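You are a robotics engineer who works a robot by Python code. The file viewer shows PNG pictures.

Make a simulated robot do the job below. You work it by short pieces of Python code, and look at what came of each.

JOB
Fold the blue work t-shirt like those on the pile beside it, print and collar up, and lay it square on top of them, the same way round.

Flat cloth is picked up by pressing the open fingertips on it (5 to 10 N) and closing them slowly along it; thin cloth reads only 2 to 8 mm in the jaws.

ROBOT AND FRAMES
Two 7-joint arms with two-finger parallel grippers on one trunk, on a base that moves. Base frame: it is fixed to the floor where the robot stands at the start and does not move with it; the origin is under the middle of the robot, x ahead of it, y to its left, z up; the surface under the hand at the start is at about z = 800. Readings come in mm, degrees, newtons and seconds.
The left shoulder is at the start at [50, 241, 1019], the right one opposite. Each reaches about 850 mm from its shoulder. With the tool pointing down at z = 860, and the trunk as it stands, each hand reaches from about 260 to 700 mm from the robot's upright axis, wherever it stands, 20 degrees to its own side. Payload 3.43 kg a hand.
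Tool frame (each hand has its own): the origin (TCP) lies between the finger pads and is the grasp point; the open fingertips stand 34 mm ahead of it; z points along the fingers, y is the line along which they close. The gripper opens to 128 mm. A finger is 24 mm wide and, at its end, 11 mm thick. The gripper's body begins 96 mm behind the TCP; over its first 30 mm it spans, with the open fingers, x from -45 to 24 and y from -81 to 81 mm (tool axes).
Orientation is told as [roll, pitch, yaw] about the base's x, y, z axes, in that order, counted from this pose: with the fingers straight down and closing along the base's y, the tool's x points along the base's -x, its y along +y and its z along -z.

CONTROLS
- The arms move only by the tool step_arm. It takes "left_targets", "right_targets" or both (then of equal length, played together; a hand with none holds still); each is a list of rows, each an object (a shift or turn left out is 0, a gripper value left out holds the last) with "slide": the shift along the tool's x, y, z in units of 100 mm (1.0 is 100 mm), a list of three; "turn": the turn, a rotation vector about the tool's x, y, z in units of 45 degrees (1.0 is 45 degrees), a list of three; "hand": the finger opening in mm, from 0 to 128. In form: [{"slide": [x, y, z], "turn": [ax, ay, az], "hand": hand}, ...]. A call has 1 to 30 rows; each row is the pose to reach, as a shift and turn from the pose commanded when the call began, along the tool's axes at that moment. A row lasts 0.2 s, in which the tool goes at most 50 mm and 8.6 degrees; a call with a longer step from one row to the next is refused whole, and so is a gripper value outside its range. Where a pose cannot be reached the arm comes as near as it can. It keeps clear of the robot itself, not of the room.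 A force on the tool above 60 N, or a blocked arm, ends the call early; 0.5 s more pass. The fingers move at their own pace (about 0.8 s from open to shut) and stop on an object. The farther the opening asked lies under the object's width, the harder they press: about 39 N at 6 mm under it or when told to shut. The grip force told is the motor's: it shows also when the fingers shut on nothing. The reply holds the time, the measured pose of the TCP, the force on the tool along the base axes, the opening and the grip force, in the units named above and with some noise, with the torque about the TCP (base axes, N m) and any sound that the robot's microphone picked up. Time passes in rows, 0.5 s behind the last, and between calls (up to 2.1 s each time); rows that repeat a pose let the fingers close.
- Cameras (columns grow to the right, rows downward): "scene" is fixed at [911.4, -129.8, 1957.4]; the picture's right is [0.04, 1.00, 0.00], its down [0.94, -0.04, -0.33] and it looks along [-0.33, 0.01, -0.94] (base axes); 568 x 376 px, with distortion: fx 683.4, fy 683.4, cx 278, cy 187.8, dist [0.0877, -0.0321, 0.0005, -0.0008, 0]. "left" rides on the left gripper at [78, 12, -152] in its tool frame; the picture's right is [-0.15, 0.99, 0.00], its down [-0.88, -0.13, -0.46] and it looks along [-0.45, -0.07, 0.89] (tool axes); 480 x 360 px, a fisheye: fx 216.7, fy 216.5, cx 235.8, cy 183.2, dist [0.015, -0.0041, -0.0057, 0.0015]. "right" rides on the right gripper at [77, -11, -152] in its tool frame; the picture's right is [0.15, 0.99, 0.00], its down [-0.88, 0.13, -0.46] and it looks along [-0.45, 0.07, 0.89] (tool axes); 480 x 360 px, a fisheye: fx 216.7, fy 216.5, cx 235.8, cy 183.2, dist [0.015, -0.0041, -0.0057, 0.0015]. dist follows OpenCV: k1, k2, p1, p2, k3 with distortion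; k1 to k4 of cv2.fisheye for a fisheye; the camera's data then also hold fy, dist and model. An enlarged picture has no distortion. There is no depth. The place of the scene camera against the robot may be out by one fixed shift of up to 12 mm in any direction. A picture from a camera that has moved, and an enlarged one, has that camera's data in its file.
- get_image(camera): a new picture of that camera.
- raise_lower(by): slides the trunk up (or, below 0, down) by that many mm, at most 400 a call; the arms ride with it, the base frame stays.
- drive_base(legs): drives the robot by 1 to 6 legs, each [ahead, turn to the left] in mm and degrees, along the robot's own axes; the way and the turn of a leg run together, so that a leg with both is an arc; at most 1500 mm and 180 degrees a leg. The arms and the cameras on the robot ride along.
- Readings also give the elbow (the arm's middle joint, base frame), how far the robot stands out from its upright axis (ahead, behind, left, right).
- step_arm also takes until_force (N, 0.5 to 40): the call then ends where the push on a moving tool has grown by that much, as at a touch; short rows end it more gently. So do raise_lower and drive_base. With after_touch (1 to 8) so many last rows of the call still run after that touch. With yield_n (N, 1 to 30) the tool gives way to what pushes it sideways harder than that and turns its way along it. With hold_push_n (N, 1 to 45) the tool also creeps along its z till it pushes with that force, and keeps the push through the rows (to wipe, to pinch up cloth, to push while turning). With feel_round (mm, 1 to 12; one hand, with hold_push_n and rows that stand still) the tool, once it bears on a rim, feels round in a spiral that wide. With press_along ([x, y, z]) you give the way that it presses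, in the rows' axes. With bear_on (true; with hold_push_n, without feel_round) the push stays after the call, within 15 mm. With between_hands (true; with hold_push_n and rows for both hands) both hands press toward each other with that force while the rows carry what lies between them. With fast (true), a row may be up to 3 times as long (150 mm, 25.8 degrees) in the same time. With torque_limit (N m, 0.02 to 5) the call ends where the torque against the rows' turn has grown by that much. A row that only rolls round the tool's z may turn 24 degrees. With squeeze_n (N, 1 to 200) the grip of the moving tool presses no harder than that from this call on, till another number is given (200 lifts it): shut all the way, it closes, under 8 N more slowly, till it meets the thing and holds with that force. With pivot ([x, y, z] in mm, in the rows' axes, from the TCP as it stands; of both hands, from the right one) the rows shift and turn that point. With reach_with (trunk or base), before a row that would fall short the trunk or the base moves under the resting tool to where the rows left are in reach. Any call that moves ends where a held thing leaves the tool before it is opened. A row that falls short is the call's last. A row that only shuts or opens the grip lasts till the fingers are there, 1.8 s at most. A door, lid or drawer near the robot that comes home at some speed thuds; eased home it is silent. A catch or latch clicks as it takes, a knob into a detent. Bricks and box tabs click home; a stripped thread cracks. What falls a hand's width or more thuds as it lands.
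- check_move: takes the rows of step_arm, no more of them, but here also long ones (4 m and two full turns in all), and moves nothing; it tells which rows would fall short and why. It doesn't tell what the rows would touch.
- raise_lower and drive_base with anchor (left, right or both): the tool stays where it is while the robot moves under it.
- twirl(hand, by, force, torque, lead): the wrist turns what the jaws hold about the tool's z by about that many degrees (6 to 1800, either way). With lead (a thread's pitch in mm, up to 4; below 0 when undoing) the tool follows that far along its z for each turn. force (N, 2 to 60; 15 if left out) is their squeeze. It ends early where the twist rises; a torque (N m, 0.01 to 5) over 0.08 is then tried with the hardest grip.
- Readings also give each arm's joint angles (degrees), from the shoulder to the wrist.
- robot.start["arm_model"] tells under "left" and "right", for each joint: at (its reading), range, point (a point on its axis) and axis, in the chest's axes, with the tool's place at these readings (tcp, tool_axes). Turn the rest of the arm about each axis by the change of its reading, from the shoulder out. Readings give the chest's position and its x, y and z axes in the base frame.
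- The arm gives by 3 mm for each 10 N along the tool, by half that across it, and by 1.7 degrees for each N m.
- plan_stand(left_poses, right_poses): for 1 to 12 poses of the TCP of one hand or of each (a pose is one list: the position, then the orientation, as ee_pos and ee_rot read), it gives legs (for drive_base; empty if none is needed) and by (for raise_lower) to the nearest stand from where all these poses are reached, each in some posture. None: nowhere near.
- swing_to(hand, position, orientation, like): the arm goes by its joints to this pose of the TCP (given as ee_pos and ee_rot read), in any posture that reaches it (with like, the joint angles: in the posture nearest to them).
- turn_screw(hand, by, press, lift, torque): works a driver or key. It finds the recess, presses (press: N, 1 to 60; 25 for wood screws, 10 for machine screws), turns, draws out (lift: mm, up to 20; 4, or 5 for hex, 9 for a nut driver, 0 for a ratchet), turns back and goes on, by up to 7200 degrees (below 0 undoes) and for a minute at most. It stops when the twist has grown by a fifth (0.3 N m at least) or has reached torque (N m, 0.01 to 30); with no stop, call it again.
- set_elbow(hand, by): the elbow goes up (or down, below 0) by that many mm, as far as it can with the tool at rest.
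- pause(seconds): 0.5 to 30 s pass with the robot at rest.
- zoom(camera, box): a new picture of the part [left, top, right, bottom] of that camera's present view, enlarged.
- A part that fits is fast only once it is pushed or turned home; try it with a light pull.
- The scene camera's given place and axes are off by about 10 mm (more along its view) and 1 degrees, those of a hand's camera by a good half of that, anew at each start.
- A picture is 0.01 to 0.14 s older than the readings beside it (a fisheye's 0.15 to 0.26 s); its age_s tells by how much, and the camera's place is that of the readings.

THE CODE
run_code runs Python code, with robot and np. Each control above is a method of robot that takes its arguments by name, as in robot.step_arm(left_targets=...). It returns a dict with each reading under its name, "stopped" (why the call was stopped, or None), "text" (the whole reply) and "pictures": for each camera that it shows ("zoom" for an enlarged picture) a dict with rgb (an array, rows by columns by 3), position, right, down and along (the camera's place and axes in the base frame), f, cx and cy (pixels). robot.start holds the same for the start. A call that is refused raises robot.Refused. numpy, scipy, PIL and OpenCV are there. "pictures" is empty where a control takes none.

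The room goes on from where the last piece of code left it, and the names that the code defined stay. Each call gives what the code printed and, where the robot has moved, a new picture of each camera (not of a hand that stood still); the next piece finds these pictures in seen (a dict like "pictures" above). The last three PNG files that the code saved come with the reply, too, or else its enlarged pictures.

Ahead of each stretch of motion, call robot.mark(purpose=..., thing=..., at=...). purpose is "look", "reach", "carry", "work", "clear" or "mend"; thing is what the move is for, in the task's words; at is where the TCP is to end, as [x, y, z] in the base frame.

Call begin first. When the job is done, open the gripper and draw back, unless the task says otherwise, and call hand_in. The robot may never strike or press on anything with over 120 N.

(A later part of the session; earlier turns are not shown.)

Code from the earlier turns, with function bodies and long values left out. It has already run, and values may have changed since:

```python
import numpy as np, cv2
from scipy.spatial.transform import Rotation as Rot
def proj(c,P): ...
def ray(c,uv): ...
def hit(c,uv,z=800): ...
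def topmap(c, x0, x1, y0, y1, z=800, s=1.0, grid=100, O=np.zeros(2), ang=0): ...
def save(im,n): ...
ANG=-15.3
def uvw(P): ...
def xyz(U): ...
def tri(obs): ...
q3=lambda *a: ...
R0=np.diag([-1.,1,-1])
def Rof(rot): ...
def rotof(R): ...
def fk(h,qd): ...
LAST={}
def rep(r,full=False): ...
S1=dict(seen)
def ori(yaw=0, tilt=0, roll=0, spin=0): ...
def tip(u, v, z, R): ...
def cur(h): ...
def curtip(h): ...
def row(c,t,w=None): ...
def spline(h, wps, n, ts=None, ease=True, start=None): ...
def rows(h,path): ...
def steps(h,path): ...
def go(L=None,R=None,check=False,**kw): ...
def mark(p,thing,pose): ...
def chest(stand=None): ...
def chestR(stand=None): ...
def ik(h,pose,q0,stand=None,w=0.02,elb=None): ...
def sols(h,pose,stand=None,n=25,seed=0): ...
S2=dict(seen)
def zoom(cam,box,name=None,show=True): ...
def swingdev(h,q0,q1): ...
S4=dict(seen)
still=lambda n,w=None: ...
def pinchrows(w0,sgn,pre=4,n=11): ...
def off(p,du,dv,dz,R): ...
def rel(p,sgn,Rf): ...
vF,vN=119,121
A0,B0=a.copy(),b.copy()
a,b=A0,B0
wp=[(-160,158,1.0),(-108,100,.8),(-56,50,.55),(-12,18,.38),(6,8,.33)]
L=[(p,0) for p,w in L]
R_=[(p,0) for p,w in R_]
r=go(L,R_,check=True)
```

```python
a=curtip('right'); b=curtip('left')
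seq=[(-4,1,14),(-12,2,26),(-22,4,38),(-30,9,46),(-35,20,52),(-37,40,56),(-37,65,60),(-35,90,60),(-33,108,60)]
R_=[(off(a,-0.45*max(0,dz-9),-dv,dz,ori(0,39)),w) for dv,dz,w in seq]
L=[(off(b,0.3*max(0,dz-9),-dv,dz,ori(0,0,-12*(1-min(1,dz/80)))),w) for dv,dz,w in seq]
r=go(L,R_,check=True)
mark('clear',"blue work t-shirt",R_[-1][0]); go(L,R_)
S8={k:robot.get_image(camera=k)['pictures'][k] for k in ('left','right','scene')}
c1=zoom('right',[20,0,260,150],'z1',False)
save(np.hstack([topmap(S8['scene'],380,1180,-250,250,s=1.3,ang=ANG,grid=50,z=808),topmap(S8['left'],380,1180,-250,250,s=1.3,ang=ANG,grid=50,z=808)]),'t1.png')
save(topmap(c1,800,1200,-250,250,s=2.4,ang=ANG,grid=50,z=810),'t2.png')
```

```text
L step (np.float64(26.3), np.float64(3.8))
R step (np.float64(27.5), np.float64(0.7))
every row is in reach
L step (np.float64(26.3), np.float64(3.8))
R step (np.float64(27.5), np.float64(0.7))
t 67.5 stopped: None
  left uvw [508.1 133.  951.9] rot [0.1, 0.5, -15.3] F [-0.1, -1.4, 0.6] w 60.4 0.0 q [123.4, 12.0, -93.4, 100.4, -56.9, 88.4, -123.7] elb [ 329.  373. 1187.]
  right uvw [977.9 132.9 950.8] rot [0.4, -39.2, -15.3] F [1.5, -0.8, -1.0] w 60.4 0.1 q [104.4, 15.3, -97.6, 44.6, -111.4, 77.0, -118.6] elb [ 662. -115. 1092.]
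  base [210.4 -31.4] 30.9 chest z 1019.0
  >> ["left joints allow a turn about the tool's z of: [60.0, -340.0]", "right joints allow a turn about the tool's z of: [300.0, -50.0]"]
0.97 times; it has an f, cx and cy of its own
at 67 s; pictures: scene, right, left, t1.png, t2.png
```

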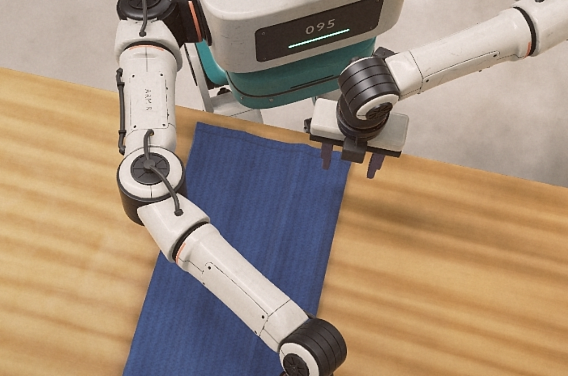

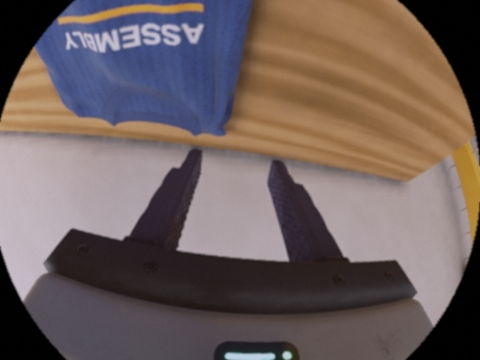

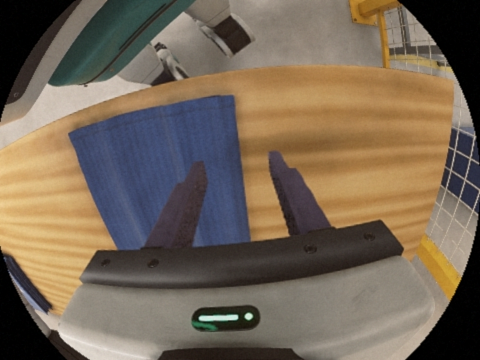

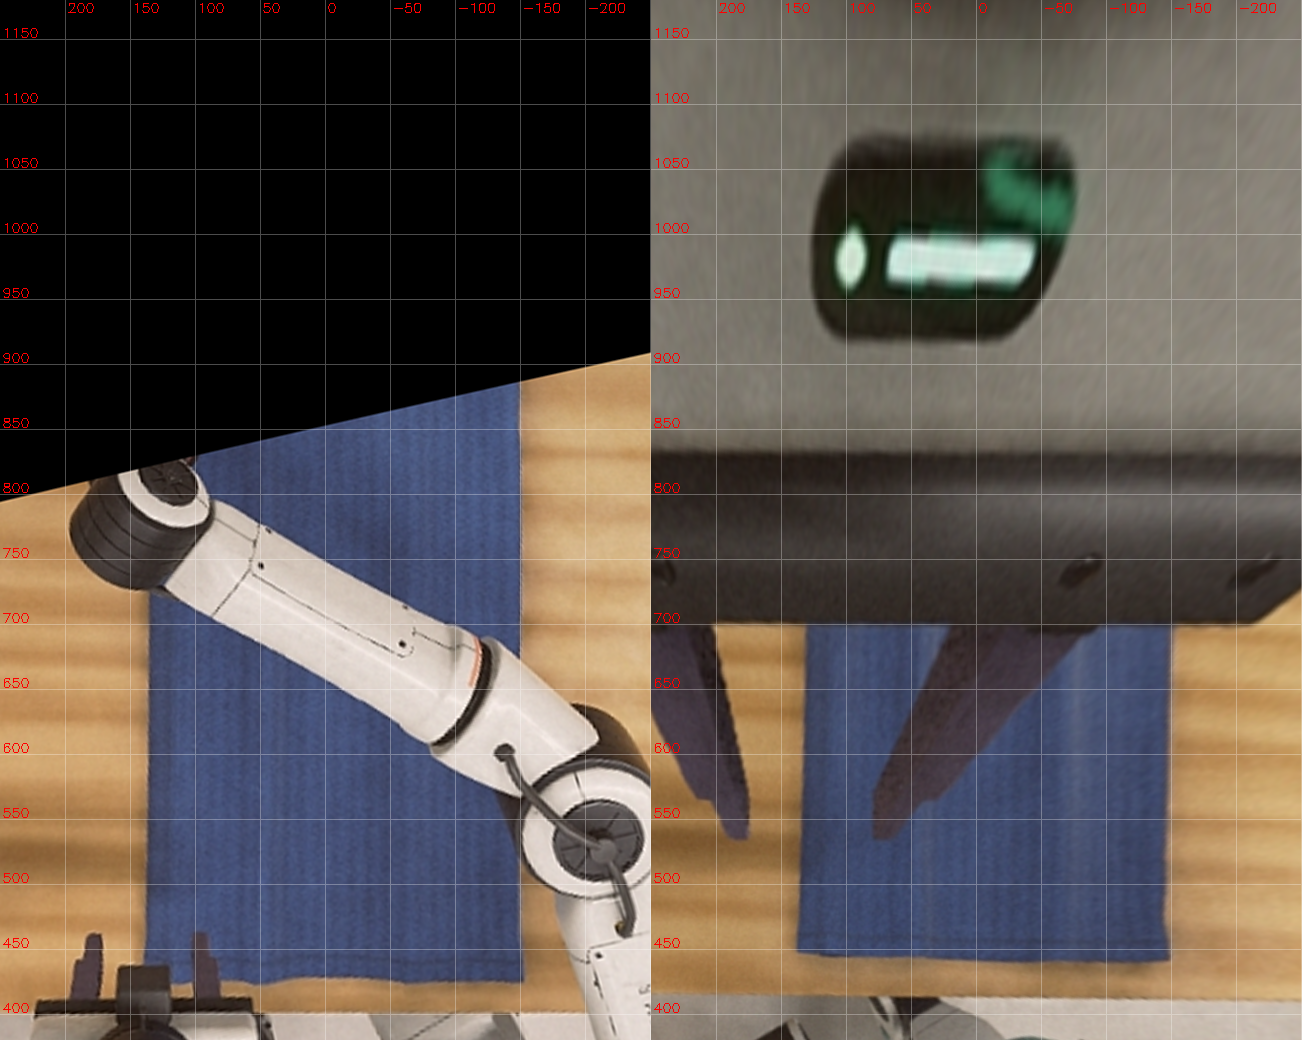

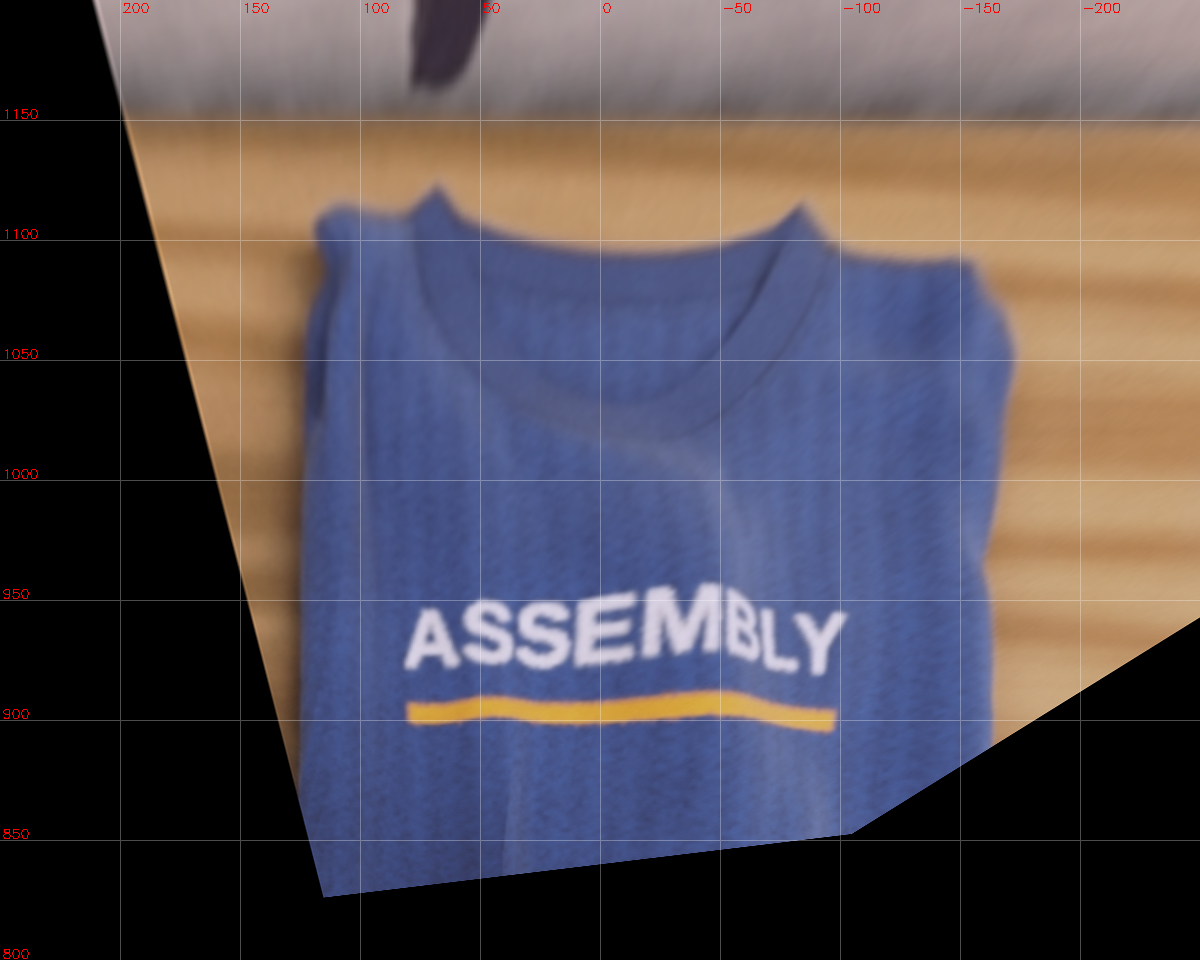

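```python
def crop(c,box,k=6): 
    return cv2.resize(c['rgb'][box[1]:box[3],box[0]:box[2]],None,fx=k,fy=k,interpolation=cv2.INTER_CUBIC)
save(np.hstack([crop(S2['left'],[0,160,140,340],5),crop(S1['left'],[0,180,140,360],5)]),'t1.png')
save(np.hstack([crop(S1['right'],[0,140,140,320],5),crop(S4['right'],[0,140,140,320],5)]),'t2.png')
c=zoom('left',[0,200,90,340],'z1')
```

```text
1.08 times; it has an f, cx and cy of its own
at 67 s; pictures: t1.png, t2.png, z1.png
```

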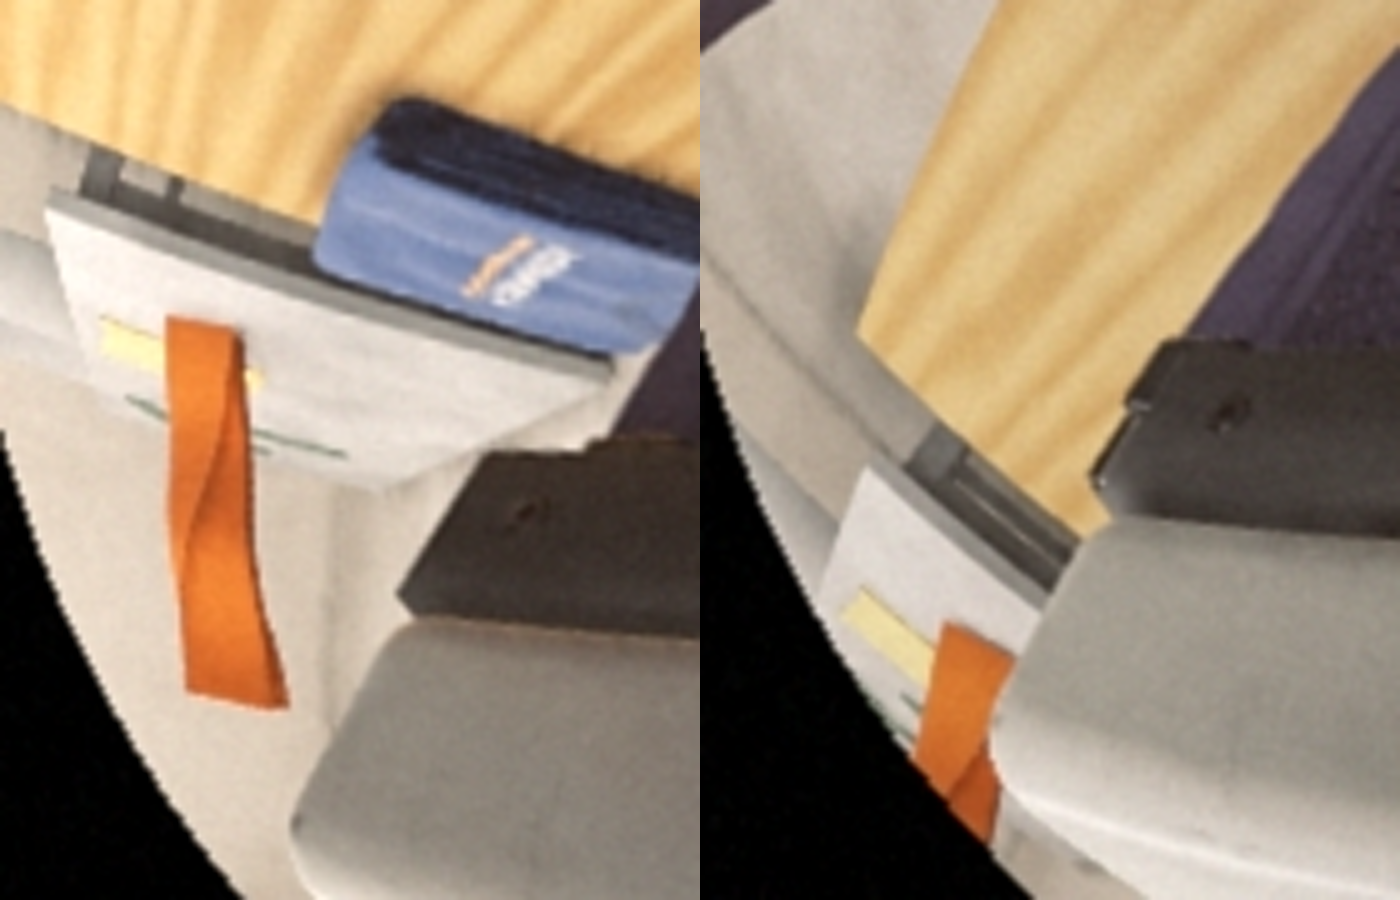

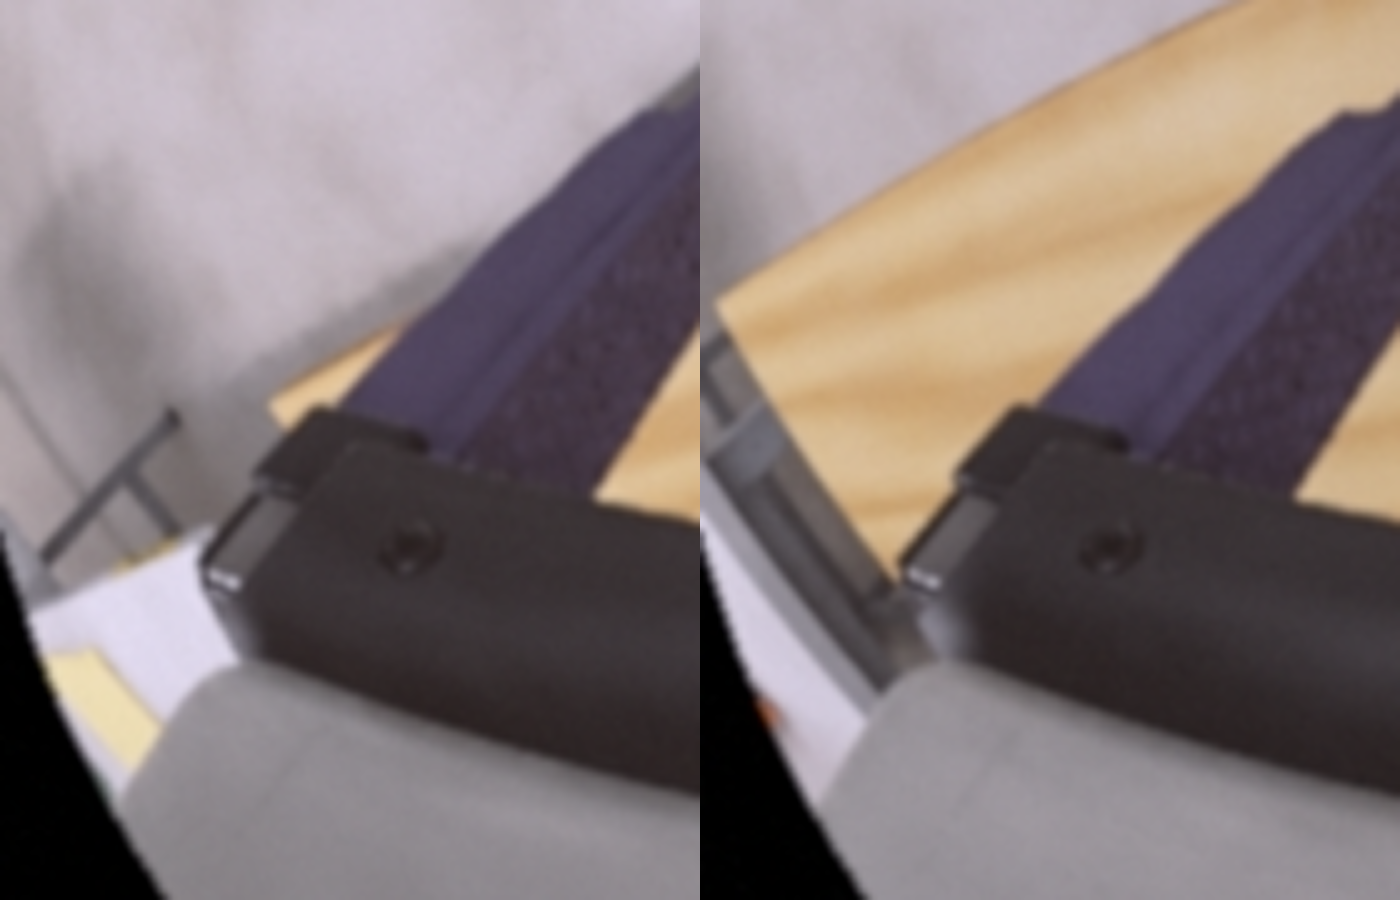

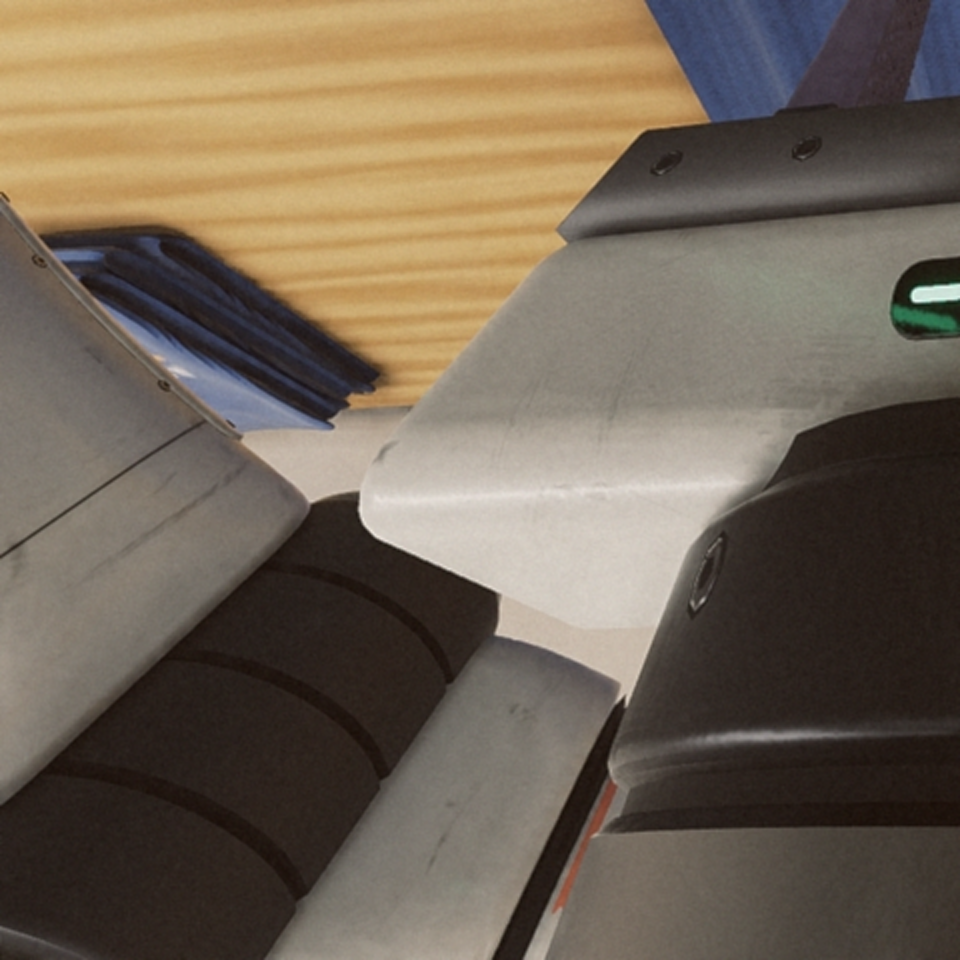

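```python
def cp(p,o): return (np.array(p)+.5)/5-.5+np.array(o)
def T(n,obs): p,e=tri(obs); print(n,uvw(p)[0].round(),e)
T('white corner',[(S2['left'],cp((48,205),(0,160))),(S1['left'],cp((168,465),(0,180)))])
T('orange base',[(S2['left'],cp((168,318),(0,160))),(S1['left'],cp((245,622),(0,180)))])
T('yellow',[(S2['left'],cp((103,315),(0,160))),(S1['left'],cp((165,587),(0,180))),(S1['right'],cp((97,648),(0,140)))])
T('table corner',[(S1['left'],cp((157,333),(0,180))),(S1['right'],cp((270,402),(0,140))),(S4['right'],cp((17,300),(0,140)))])
print('foot2',uvw(hit(S1['right'],cp((175,412),(0,140)),20)))
print('floor line',uvw(hit(S1['right'],[cp((5,375),(0,140)),cp((130,550),(0,140))],0)))
print('orange top ray',uvw(np.array([S2['left']['position']+ray(S2['left'],cp((187,692),(0,160)))[0]*t for t in (1300,1500,1700)])))
print('far right corner white',uvw(hit(S2['left'],cp((375,490),(0,160)),780)))
def ori2(side,tilt,splay=0):
    # fingers close along u; camera outward; tilt>0 points ahead; splay>0 moves the wrist outward
    s=1 if side=='left' else -1
    return (Rot.from_euler('z',ANG,degrees=True)*Rot.from_euler('y',-tilt,degrees=True)*Rot.from_euler('x',-s*splay,degrees=True)*Rot.from_euler('z',-90*s,degrees=True)).as_matrix()@R0
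stand=(210,-31,0,1019)
for h,v in (('left',88),('right',-105)):
    q=np.array(LAST[h+'_joint angles'],float); print(h,q)
    q=np.array([110,15,-95,80,-70,85,-170 if h=='left' else -170.])
    for nm,q7 in (('a',-170),('b',150)):
        q[6]=q7; qq=q.copy()
        for u,z,t,sp in [(765,806,0,0),(850,870,20,5),(950,970,45,10),(1030,1060,65,12),(1000,1170,75,12),(1085,1170,78,12),(930,1000,62,10),(790,865,45,8)]:
            qq,e,pts=ik(h,tip(u,v,z,ori2(h,t,sp)),qq,stand); print('  ',nm,(u,z,t),qq.round(),round(e),pts[3].round())
```

```text
white corner [  456. -1368.   796.] [2.8, 2.8]
orange base [  617. -1608.   817.] [3.2, 3.2]
yellow [  513. -1749.   819.] [3.4, 6.8, 9.5]
table corner [  397. -1131.   794.] [8.8, 3.2, 8.8]
foot2 [[  485.2 -2764.2    20. ]]
floor line [[  145.3 -3586.      0. ]
 [  718.3 -3592.5     0. ]]
orange top ray [[  699.4 -1378.2  1249.2]
 [  700.5 -1577.5  1266.2]
 [  701.5 -1776.7  1283.2]]
far right corner white [[ 1197.9 -3226.7   780. ]]
left [ 123.4   12.   -93.4  100.4  -56.9   88.4 -123.7]
   a (765, 806, 0) [ 129.   17. -136.  107.  -90.   48. -171.] 112 [ 504.  287. 1196.]
   a (850, 870, 20) [ 136.   14. -146.  102.  -99.   31. -171.] 85 [ 482.  273. 1227.]
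   a (950, 970, 45) [ 135.   15. -146.   88. -114.   22. -171.] 54 [ 485.  282. 1221.]
   a (1030, 1060, 65) [ 130.   12. -146.   68. -123.   13. -171.] 30 [ 505.  264. 1202.]
   a (1000, 1170, 75) [ 141.   13. -146.   72. -123.   15. -171.] 21 [ 465.  270. 1244.]
   a (1085, 1170, 78) [ 125.    6. -146.   46. -126.    7. -171.] 34 [ 523.  234. 1183.]
   a (930, 1000, 62) [ 140.   17. -146.   92. -120.   23. -171.] 3 [ 465.  293. 1237.]
   a (790, 865, 45) [ 142.   21. -146.  117. -118.   33. -163.] 0 [ 455.  313. 1238.]
   b (765, 806, 0) [ 104.   20. -103.   70.  -75.   87.  138.] 0 [ 550.  298. 1086.]
   b (850, 870, 20) [ 108.   24. -101.   72.  -85.   75.  137.] 0 [ 539.  316. 1106.]
   b (950, 970, 45) [111.  25. -99.  69. -97.  57. 135.] 0 [ 532.  324. 1118.]
   b (1030, 1060, 65) [ 110.   21.  -99.   57. -106.   40.  132.] 0 [ 540.  301. 1119.]
   b (1000, 1170, 75) [ 118.   25.  -97.   65. -114.   41.  139.] 0 [ 517.  321. 1154.]
   b (1085, 1170, 78) [109.   5. -86.  22. -99.  32. 104.] 0 [ 553.  215. 1122.]
   b (930, 1000, 62) [ 103.   35.  -89.   92. -128.   57.  153.] 0 [ 518.  373. 1079.]
   b (790, 865, 45) [  99.   43.  -93.  117. -125.   70.  168.] 0 [ 497.  408. 1054.]
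right [ 104.4   15.3  -97.6   44.6 -111.4   77.  -118.6]
   a (765, 806, 0) [ 119.   17. -121.  101.  -90.   61. -171.] 107 [ 529. -345. 1157.]
   a (850, 870, 20) [ 137.    7. -146.   99.  -93.   29. -171.] 83 [ 485. -298. 1232.]
   a (950, 970, 45) [ 135.    9. -146.   85. -108.   22. -171.] 51 [ 490. -308. 1225.]
   a (1030, 1060, 65) [ 129.    6. -146.   65. -118.   15. -171.] 30 [ 510. -295. 1203.]
   a (1000, 1170, 75) [ 140.    7. -146.   69. -118.   16. -171.] 21 [ 470. -299. 1246.]
   a (1085, 1170, 78) [ 124.    1. -146.   44. -123.    9. -171.] 36 [ 526. -268. 1180.]
   a (930, 1000, 62) [ 140.   10. -146.   89. -113.   24. -171.] 0 [ 471. -313. 1244.]
   a (790, 865, 45) [ 142.   12. -144.  114. -115.   32. -158.] 0 [ 462. -325. 1249.]
   b (765, 806, 0) [ 103.   13. -102.   65.  -74.   87.  140.] 0 [ 559. -324. 1085.]
   b (850, 870, 20) [ 108.   17. -101.   68.  -84.   75.  140.] 0 [ 549. -344. 1109.]
   b (950, 970, 45) [ 111.   19. -100.   66.  -97.   57.  139.] 0 [ 541. -353. 1124.]
   b (1030, 1060, 65) [ 111.   14. -101.   53. -107.   41.  136.] 0 [ 547. -330. 1124.]
   b (1000, 1170, 75) [ 119.   18. -100.   62. -115.   42.  143.] 0 [ 524. -351. 1163.]
   b (1085, 1170, 78) [109.  -6. -83.   8. -98.  31.  99.] 2 [ 548. -218. 1123.]
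   b (930, 1000, 62) [ 102.   28.  -87.   89. -131.   60.  156.] 0 [ 536. -402. 1077.]
   b (790, 865, 45) [  96.   35.  -90.  114. -128.   75.  171.] 0 [ 524. -433. 1045.]
at 67 s; pictures: none, as the robot has not moved
```

```python
def ori2(side,tilt,splay=15):
    # fingers close along u; cameras inward; tilt>0 points ahead; splay>0 moves the wrist outward
    s=1 if side=='left' else -1
    return (Rot.from_euler('z',ANG,degrees=True)*Rot.from_euler('y',-tilt,degrees=True)*Rot.from_euler('x',-s*splay,degrees=True)*Rot.from_euler('z',90*s,degrees=True)).as_matrix()@R0
for h,v in (('left',88),('right',-105)):
    qq=np.array([110,15,-95,80,-70,85,-40.])
    for u,z,t,zc,u0 in [(765,806,0,1019,210),(880,890,25,1019,210),(1025,1036,60,1019,210),(1010,1140,72,1019,210),(800,1160,65,1019,210),(1095,1160,72,1130,225),(930,1000,52,1130,225),(790,865,30,1130,225)]:
        qq,e,pts=ik(h,tip(u,v,z,ori2(h,t)),qq,(u0,-20,0,zc)); print('  ',h,(u,z,t),qq.round(),round(e),pts[3].round())
mark('reach',"blue work t-shirt, middle of the strip",tip(765,-8,915,ori()))
r=rep(robot.drive_base(legs=[[0,-31]]))
print(curtip('left'),curtip('right'))
```

```text
left (765, 806, 0) [100.  29. -98.  74. -70.  79. -47.] 0 [ 537.  354. 1065.]
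   left (880, 890, 25) [106.  27. -97.  69. -82.  67. -50.] 0 [ 535.  343. 1094.]
   left (1025, 1036, 60) [109.  20. -97.  54. -98.  42. -56.] 0 [ 544.  307. 1111.]
   left (1010, 1140, 72) [ 115.   23.  -97.   62. -108.   39.  -47.] 0 [ 525.  326. 1142.]
   left (800, 1160, 65) [ 132.   43.  -93.  106. -105.   63.  -26.] 0 [ 439.  417. 1181.]
   left (1095, 1160, 72) [ 103.   14.  -96.   41. -104.   28.  -60.] 0 [ 574.  275. 1196.]
   left (930, 1000, 52) [ 100.   36.  -99.   91. -121.   47.  -26.] 0 [ 533.  389. 1174.]
   left (790, 865, 30) [  95.   42. -104.  108. -113.   54.  -19.] 0 [ 516.  416. 1148.]
   right (765, 806, 0) [100.  26. -98.  73. -70.  79. -45.] 0 [ 544. -378. 1066.]
   right (880, 890, 25) [106.  24. -97.  68. -82.  67. -48.] 0 [ 541. -368. 1097.]
   right (1025, 1036, 60) [109.  17. -98.  52. -98.  42. -54.] 0 [ 547. -331. 1114.]
   right (1010, 1140, 72) [ 116.   20.  -98.   60. -109.   39.  -45.] 0 [ 529. -350. 1146.]
   right (800, 1160, 65) [ 133.   39.  -95.  105. -106.   63.  -23.] 0 [ 446. -440. 1192.]
   right (1095, 1160, 72) [ 103.   10.  -97.   39. -105.   28.  -58.] 0 [ 576. -298. 1199.]
   right (930, 1000, 52) [ 101.   33. -101.   90. -122.   47.  -23.] 0 [ 542. -413. 1180.]
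   right (790, 865, 30) [  96.   38. -105.  107. -114.   54.  -16.] 0 [ 529. -439. 1153.]
t 69.7 stopped: None
  left uvw [549.9 -41.4 951.9] rot [0.1, 0.4, -45.9] F [-0.8, -1.6, 0.9] w 60.4 0.0 q [123.3, 12.0, -93.4, 100.4, -57.0, 88.4, -123.8] elb [ 518.  257. 1187.]
  right uvw [ 954.  -280.7  950.2] rot [0.4, -39.3, -45.9] F [-0.7, -2.9, 0.7] w 60.4 0.3 q [104.3, 15.3, -97.7, 44.6, -111.5, 76.9, -118.6] elb [ 556. -333. 1092.]
  base [210.8 -29.5] 0.2 chest z 1019.0
[549.7 -41.2 917.9] [ 972.6 -291.5  923.9]
at 70 s; pictures: scene, right, left
```

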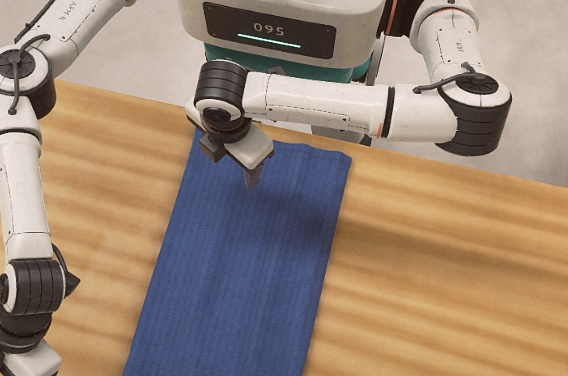

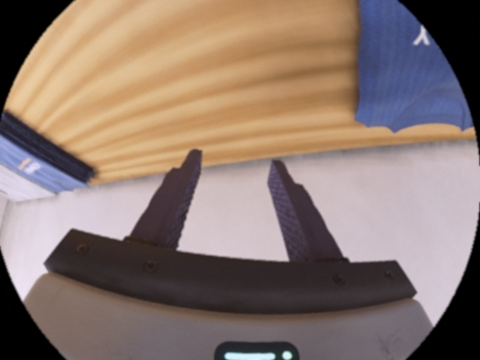

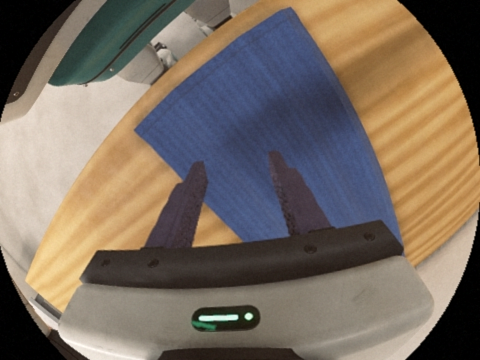

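```python
S9=dict(seen)
p2=zoom('right',[10,120,110,205],'pile2')
p3=zoom('right',[50,150,105,200],'pile3')
save(np.hstack([topmap(S9['scene'],380,1180,-250,250,s=1.3,ang=ANG,grid=50,z=808),topmap(S9['left'],380,1180,-250,250,s=1.3,ang=ANG,grid=50,z=808)]),'t1.png')
```

```text
1.96 times; it has an f, cx and cy of its own
4.72 times; it has an f, cx and cy of its own
at 70 s; pictures: pile2.png, pile3.png, t1.png
```

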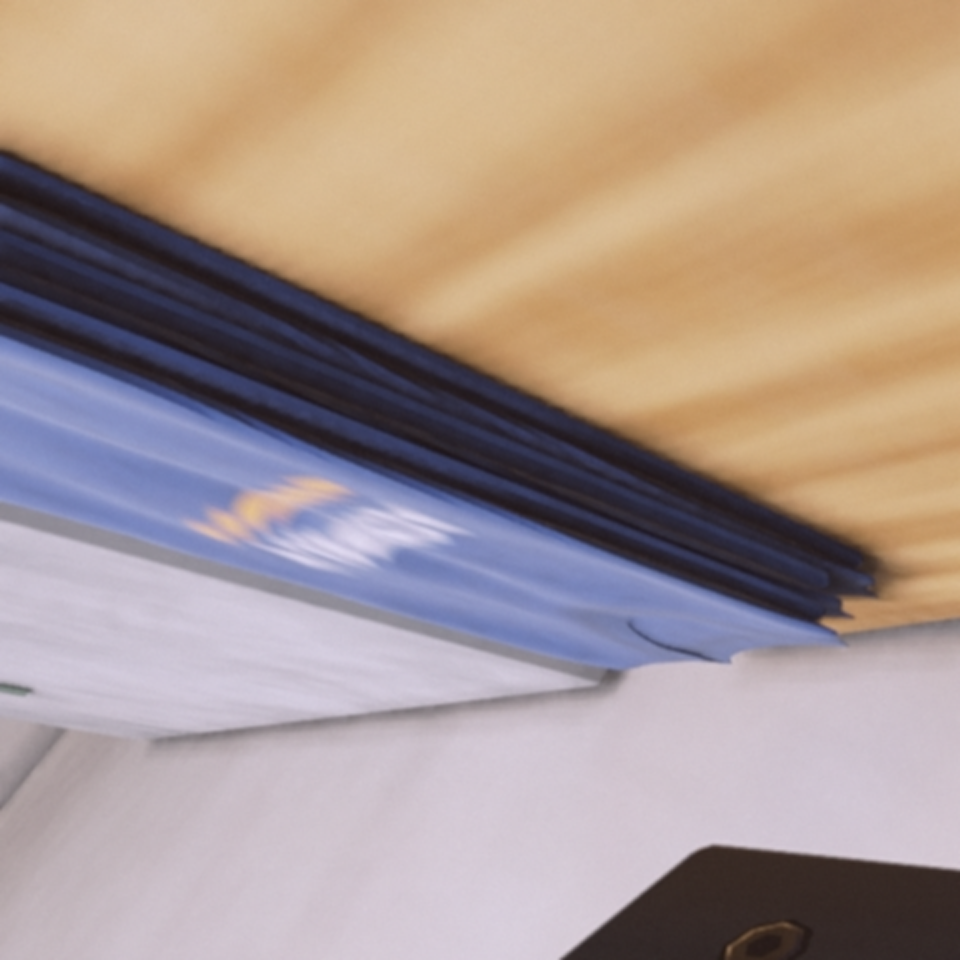

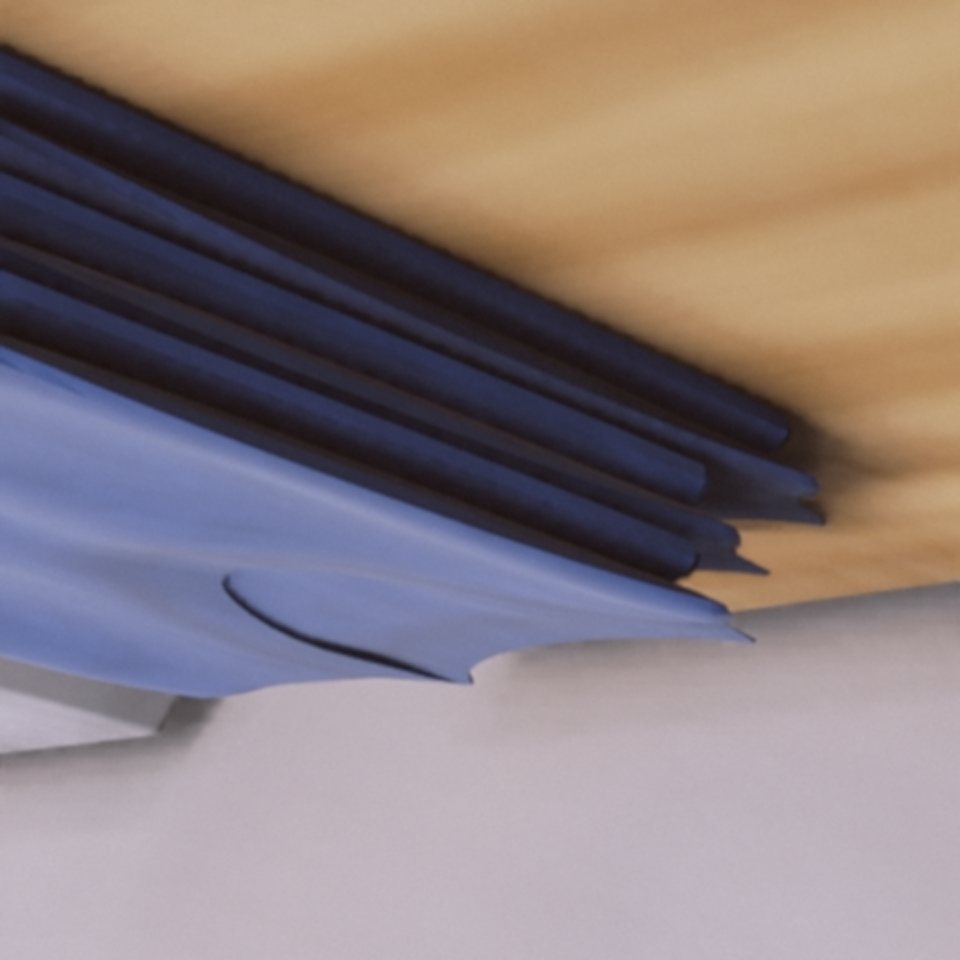

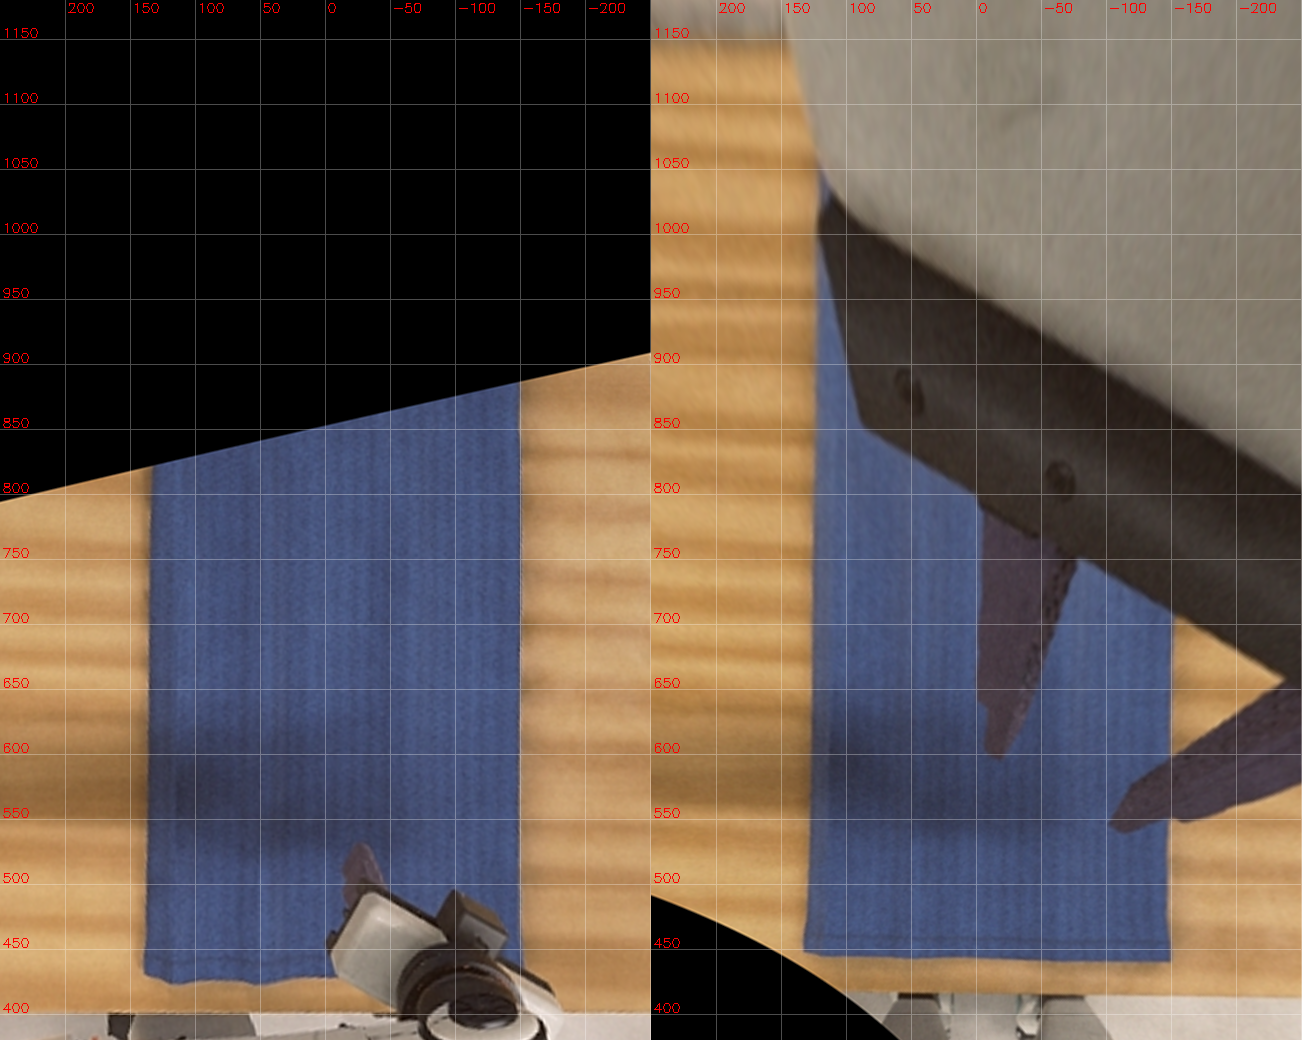

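```python
uM=766
pL=tip(uM+1,81,813,ori2('left',0)); pR=tip(uM-1,-109,813,ori2('right',0))
def mid(h,pose,k): c=cur(h)[1]; return c@Rot.from_rotvec(Rot.from_matrix(c.T@pose[1]).as_rotvec()*k).as_matrix()
L=spline('left',[(tip(750,72,870,mid('left',pL,.9)),70),(pL,70)],22,ts=[0,.8,1])
R_=spline('right',[(tip(780,-122,870,mid('right',pR,.9)),70),(pR,70)],22,ts=[0,.8,1])
r=go(L,R_,check=True)
if r['text'].startswith('every') and steps('left',L)[1]<8.6:
    mark('reach',"blue work t-shirt, middle of the strip",pR); go(L,R_)
print(curtip('left'),curtip('right'))
```

```text
L step (np.float64(18.5), np.float64(8.2))
R step (np.float64(18.3), np.float64(5.3))
every row is in reach
L step (np.float64(18.5), np.float64(8.2))
R step (np.float64(18.3), np.float64(5.3))
t 74.5 stopped: None
  left uvw [766.8  89.6 846. ] rot [-0.1, 14.9, 74.4] F [-1.4, -0.9, 1.9] w 69.5 0.2 q [112.6, 25.6, -118.3, 73.5, -53.0, 70.1, -52.9] elb [ 530.  329. 1120.]
  right uvw [ 764.4 -117.6  845.6] rot [0.2, 14.9, -105.1] F [-0.9, -0.8, 0.6] w 69.5 0.2 q [90.0, 24.7, -79.3, 72.6, -83.3, 89.0, -41.9] elb [ 549. -383. 1022.]
  base [210.9 -29.5] 0.2 chest z 1018.4
  >> ["left joints allow a turn about the tool's z of: [120.0, -240.0]", "right joints allow a turn about the tool's z of: [210.0, -130.0]"]
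[766.8  80.9 813.1] [ 764.5 -108.8  812.7]
at 74 s; pictures: scene, right, left
```

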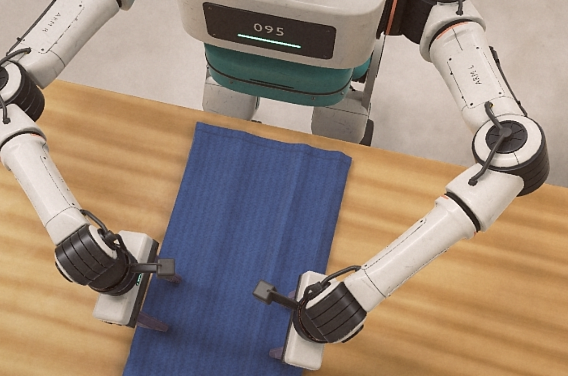

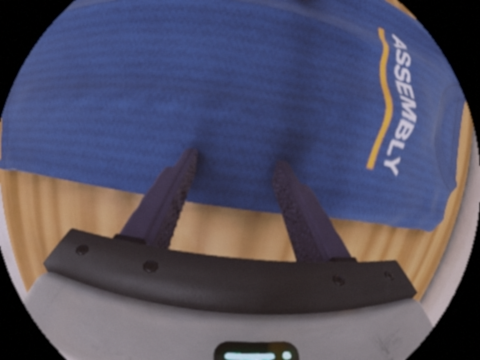

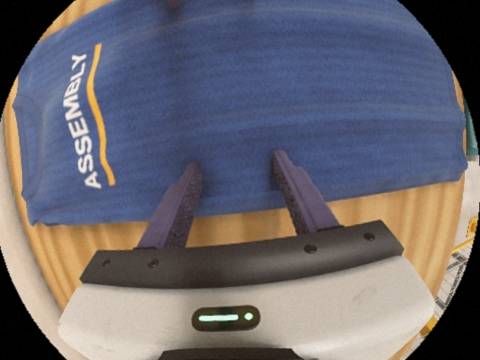

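```python
S10=dict(seen)
save(np.hstack([topmap(S10['left'],400,1180,-220,200,s=1.5,ang=ANG,grid=50,z=810),topmap(S10['right'],400,1180,-220,200,s=1.5,ang=ANG,grid=50,z=810)]),'t1.png')
print(uvw(cur('left')[1][:,1]),uvw(cur('right')[1][:,1]))
```

```text
[[-1.  0. -0.]] [[1. 0. 0.]]
at 74 s; pictures: t1.png
```

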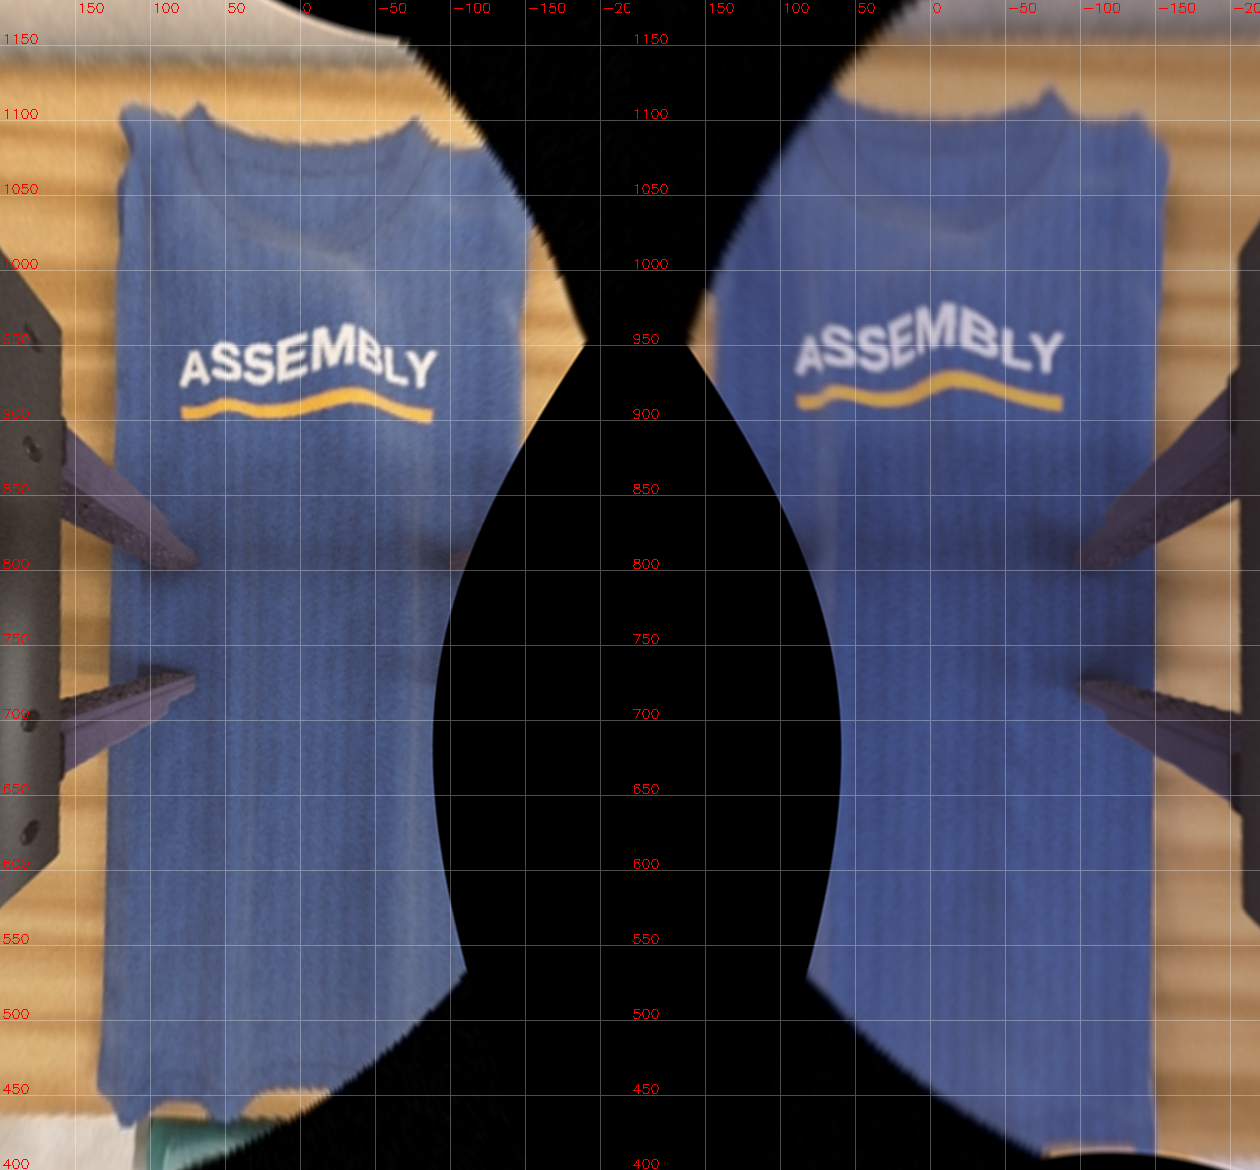

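```python
def pinchrows2(w0,wend,sgn,pre,n):
    out=still(pre,w0)
    for w in np.linspace(w0,0,n+1)[1:]:
        out.append(dict(slide=[0,float(sgn*min(w0-w,w0-wend)/2/100),0],turn=[0,0,0],hand=float(w)))
    return out+[dict(out[-1])]*2
mark('work',"blue work t-shirt, pinch the cross fold",tip(uM+30,-109,808,ori2('right',0)))
r=rep(robot.step_arm(left_targets=pinchrows2(70,10,-1,8,12),right_targets=pinchrows2(70,10,1,8,12),hold_push_n=9))
print(curtip('left'),curtip('right'))
c=zoom('left',[150,100,320,260],'z1'); c=zoom('right',[150,100,320,260],'z2'); c=zoom('scene',[90,110,390,376],'z3')
```

```text
t 83.8 stopped: None
  left uvw [795.3  85.8 840.6] rot [-0.2, 14.9, 74.7] F [-3.9, 0.7, 9.5] w 8.0 27.1 q [108.7, 21.0, -116.9, 62.7, -52.5, 72.7, -57.1] elb [ 544.  305. 1105.]
  right uvw [ 793.3 -114.3  840.1] rot [0.3, 15.3, -105.0] F [-1.2, -1.3, 9.1] w 8.0 18.6 q [89.8, 19.8, -79.5, 61.6, -83.8, 88.7, -48.1] elb [ 558. -357. 1021.]
  base [210.8 -29.4] 0.2 chest z 1018.4
  >> ["left joints allow a turn about the tool's z of: [120.0, -240.0]", "right joints allow a turn about the tool's z of: [220.0, -120.0]"]
[795.5  77.1 807.7] [ 793.4 -105.4  807.3]
2.54 times; it has an f, cx and cy of its own
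2.54 times; it has an f, cx and cy of its own
1.42 times; it has an f, cx and cy of its own
at 84 s; pictures: scene, right, left, z1.png, z2.png, z3.png
```

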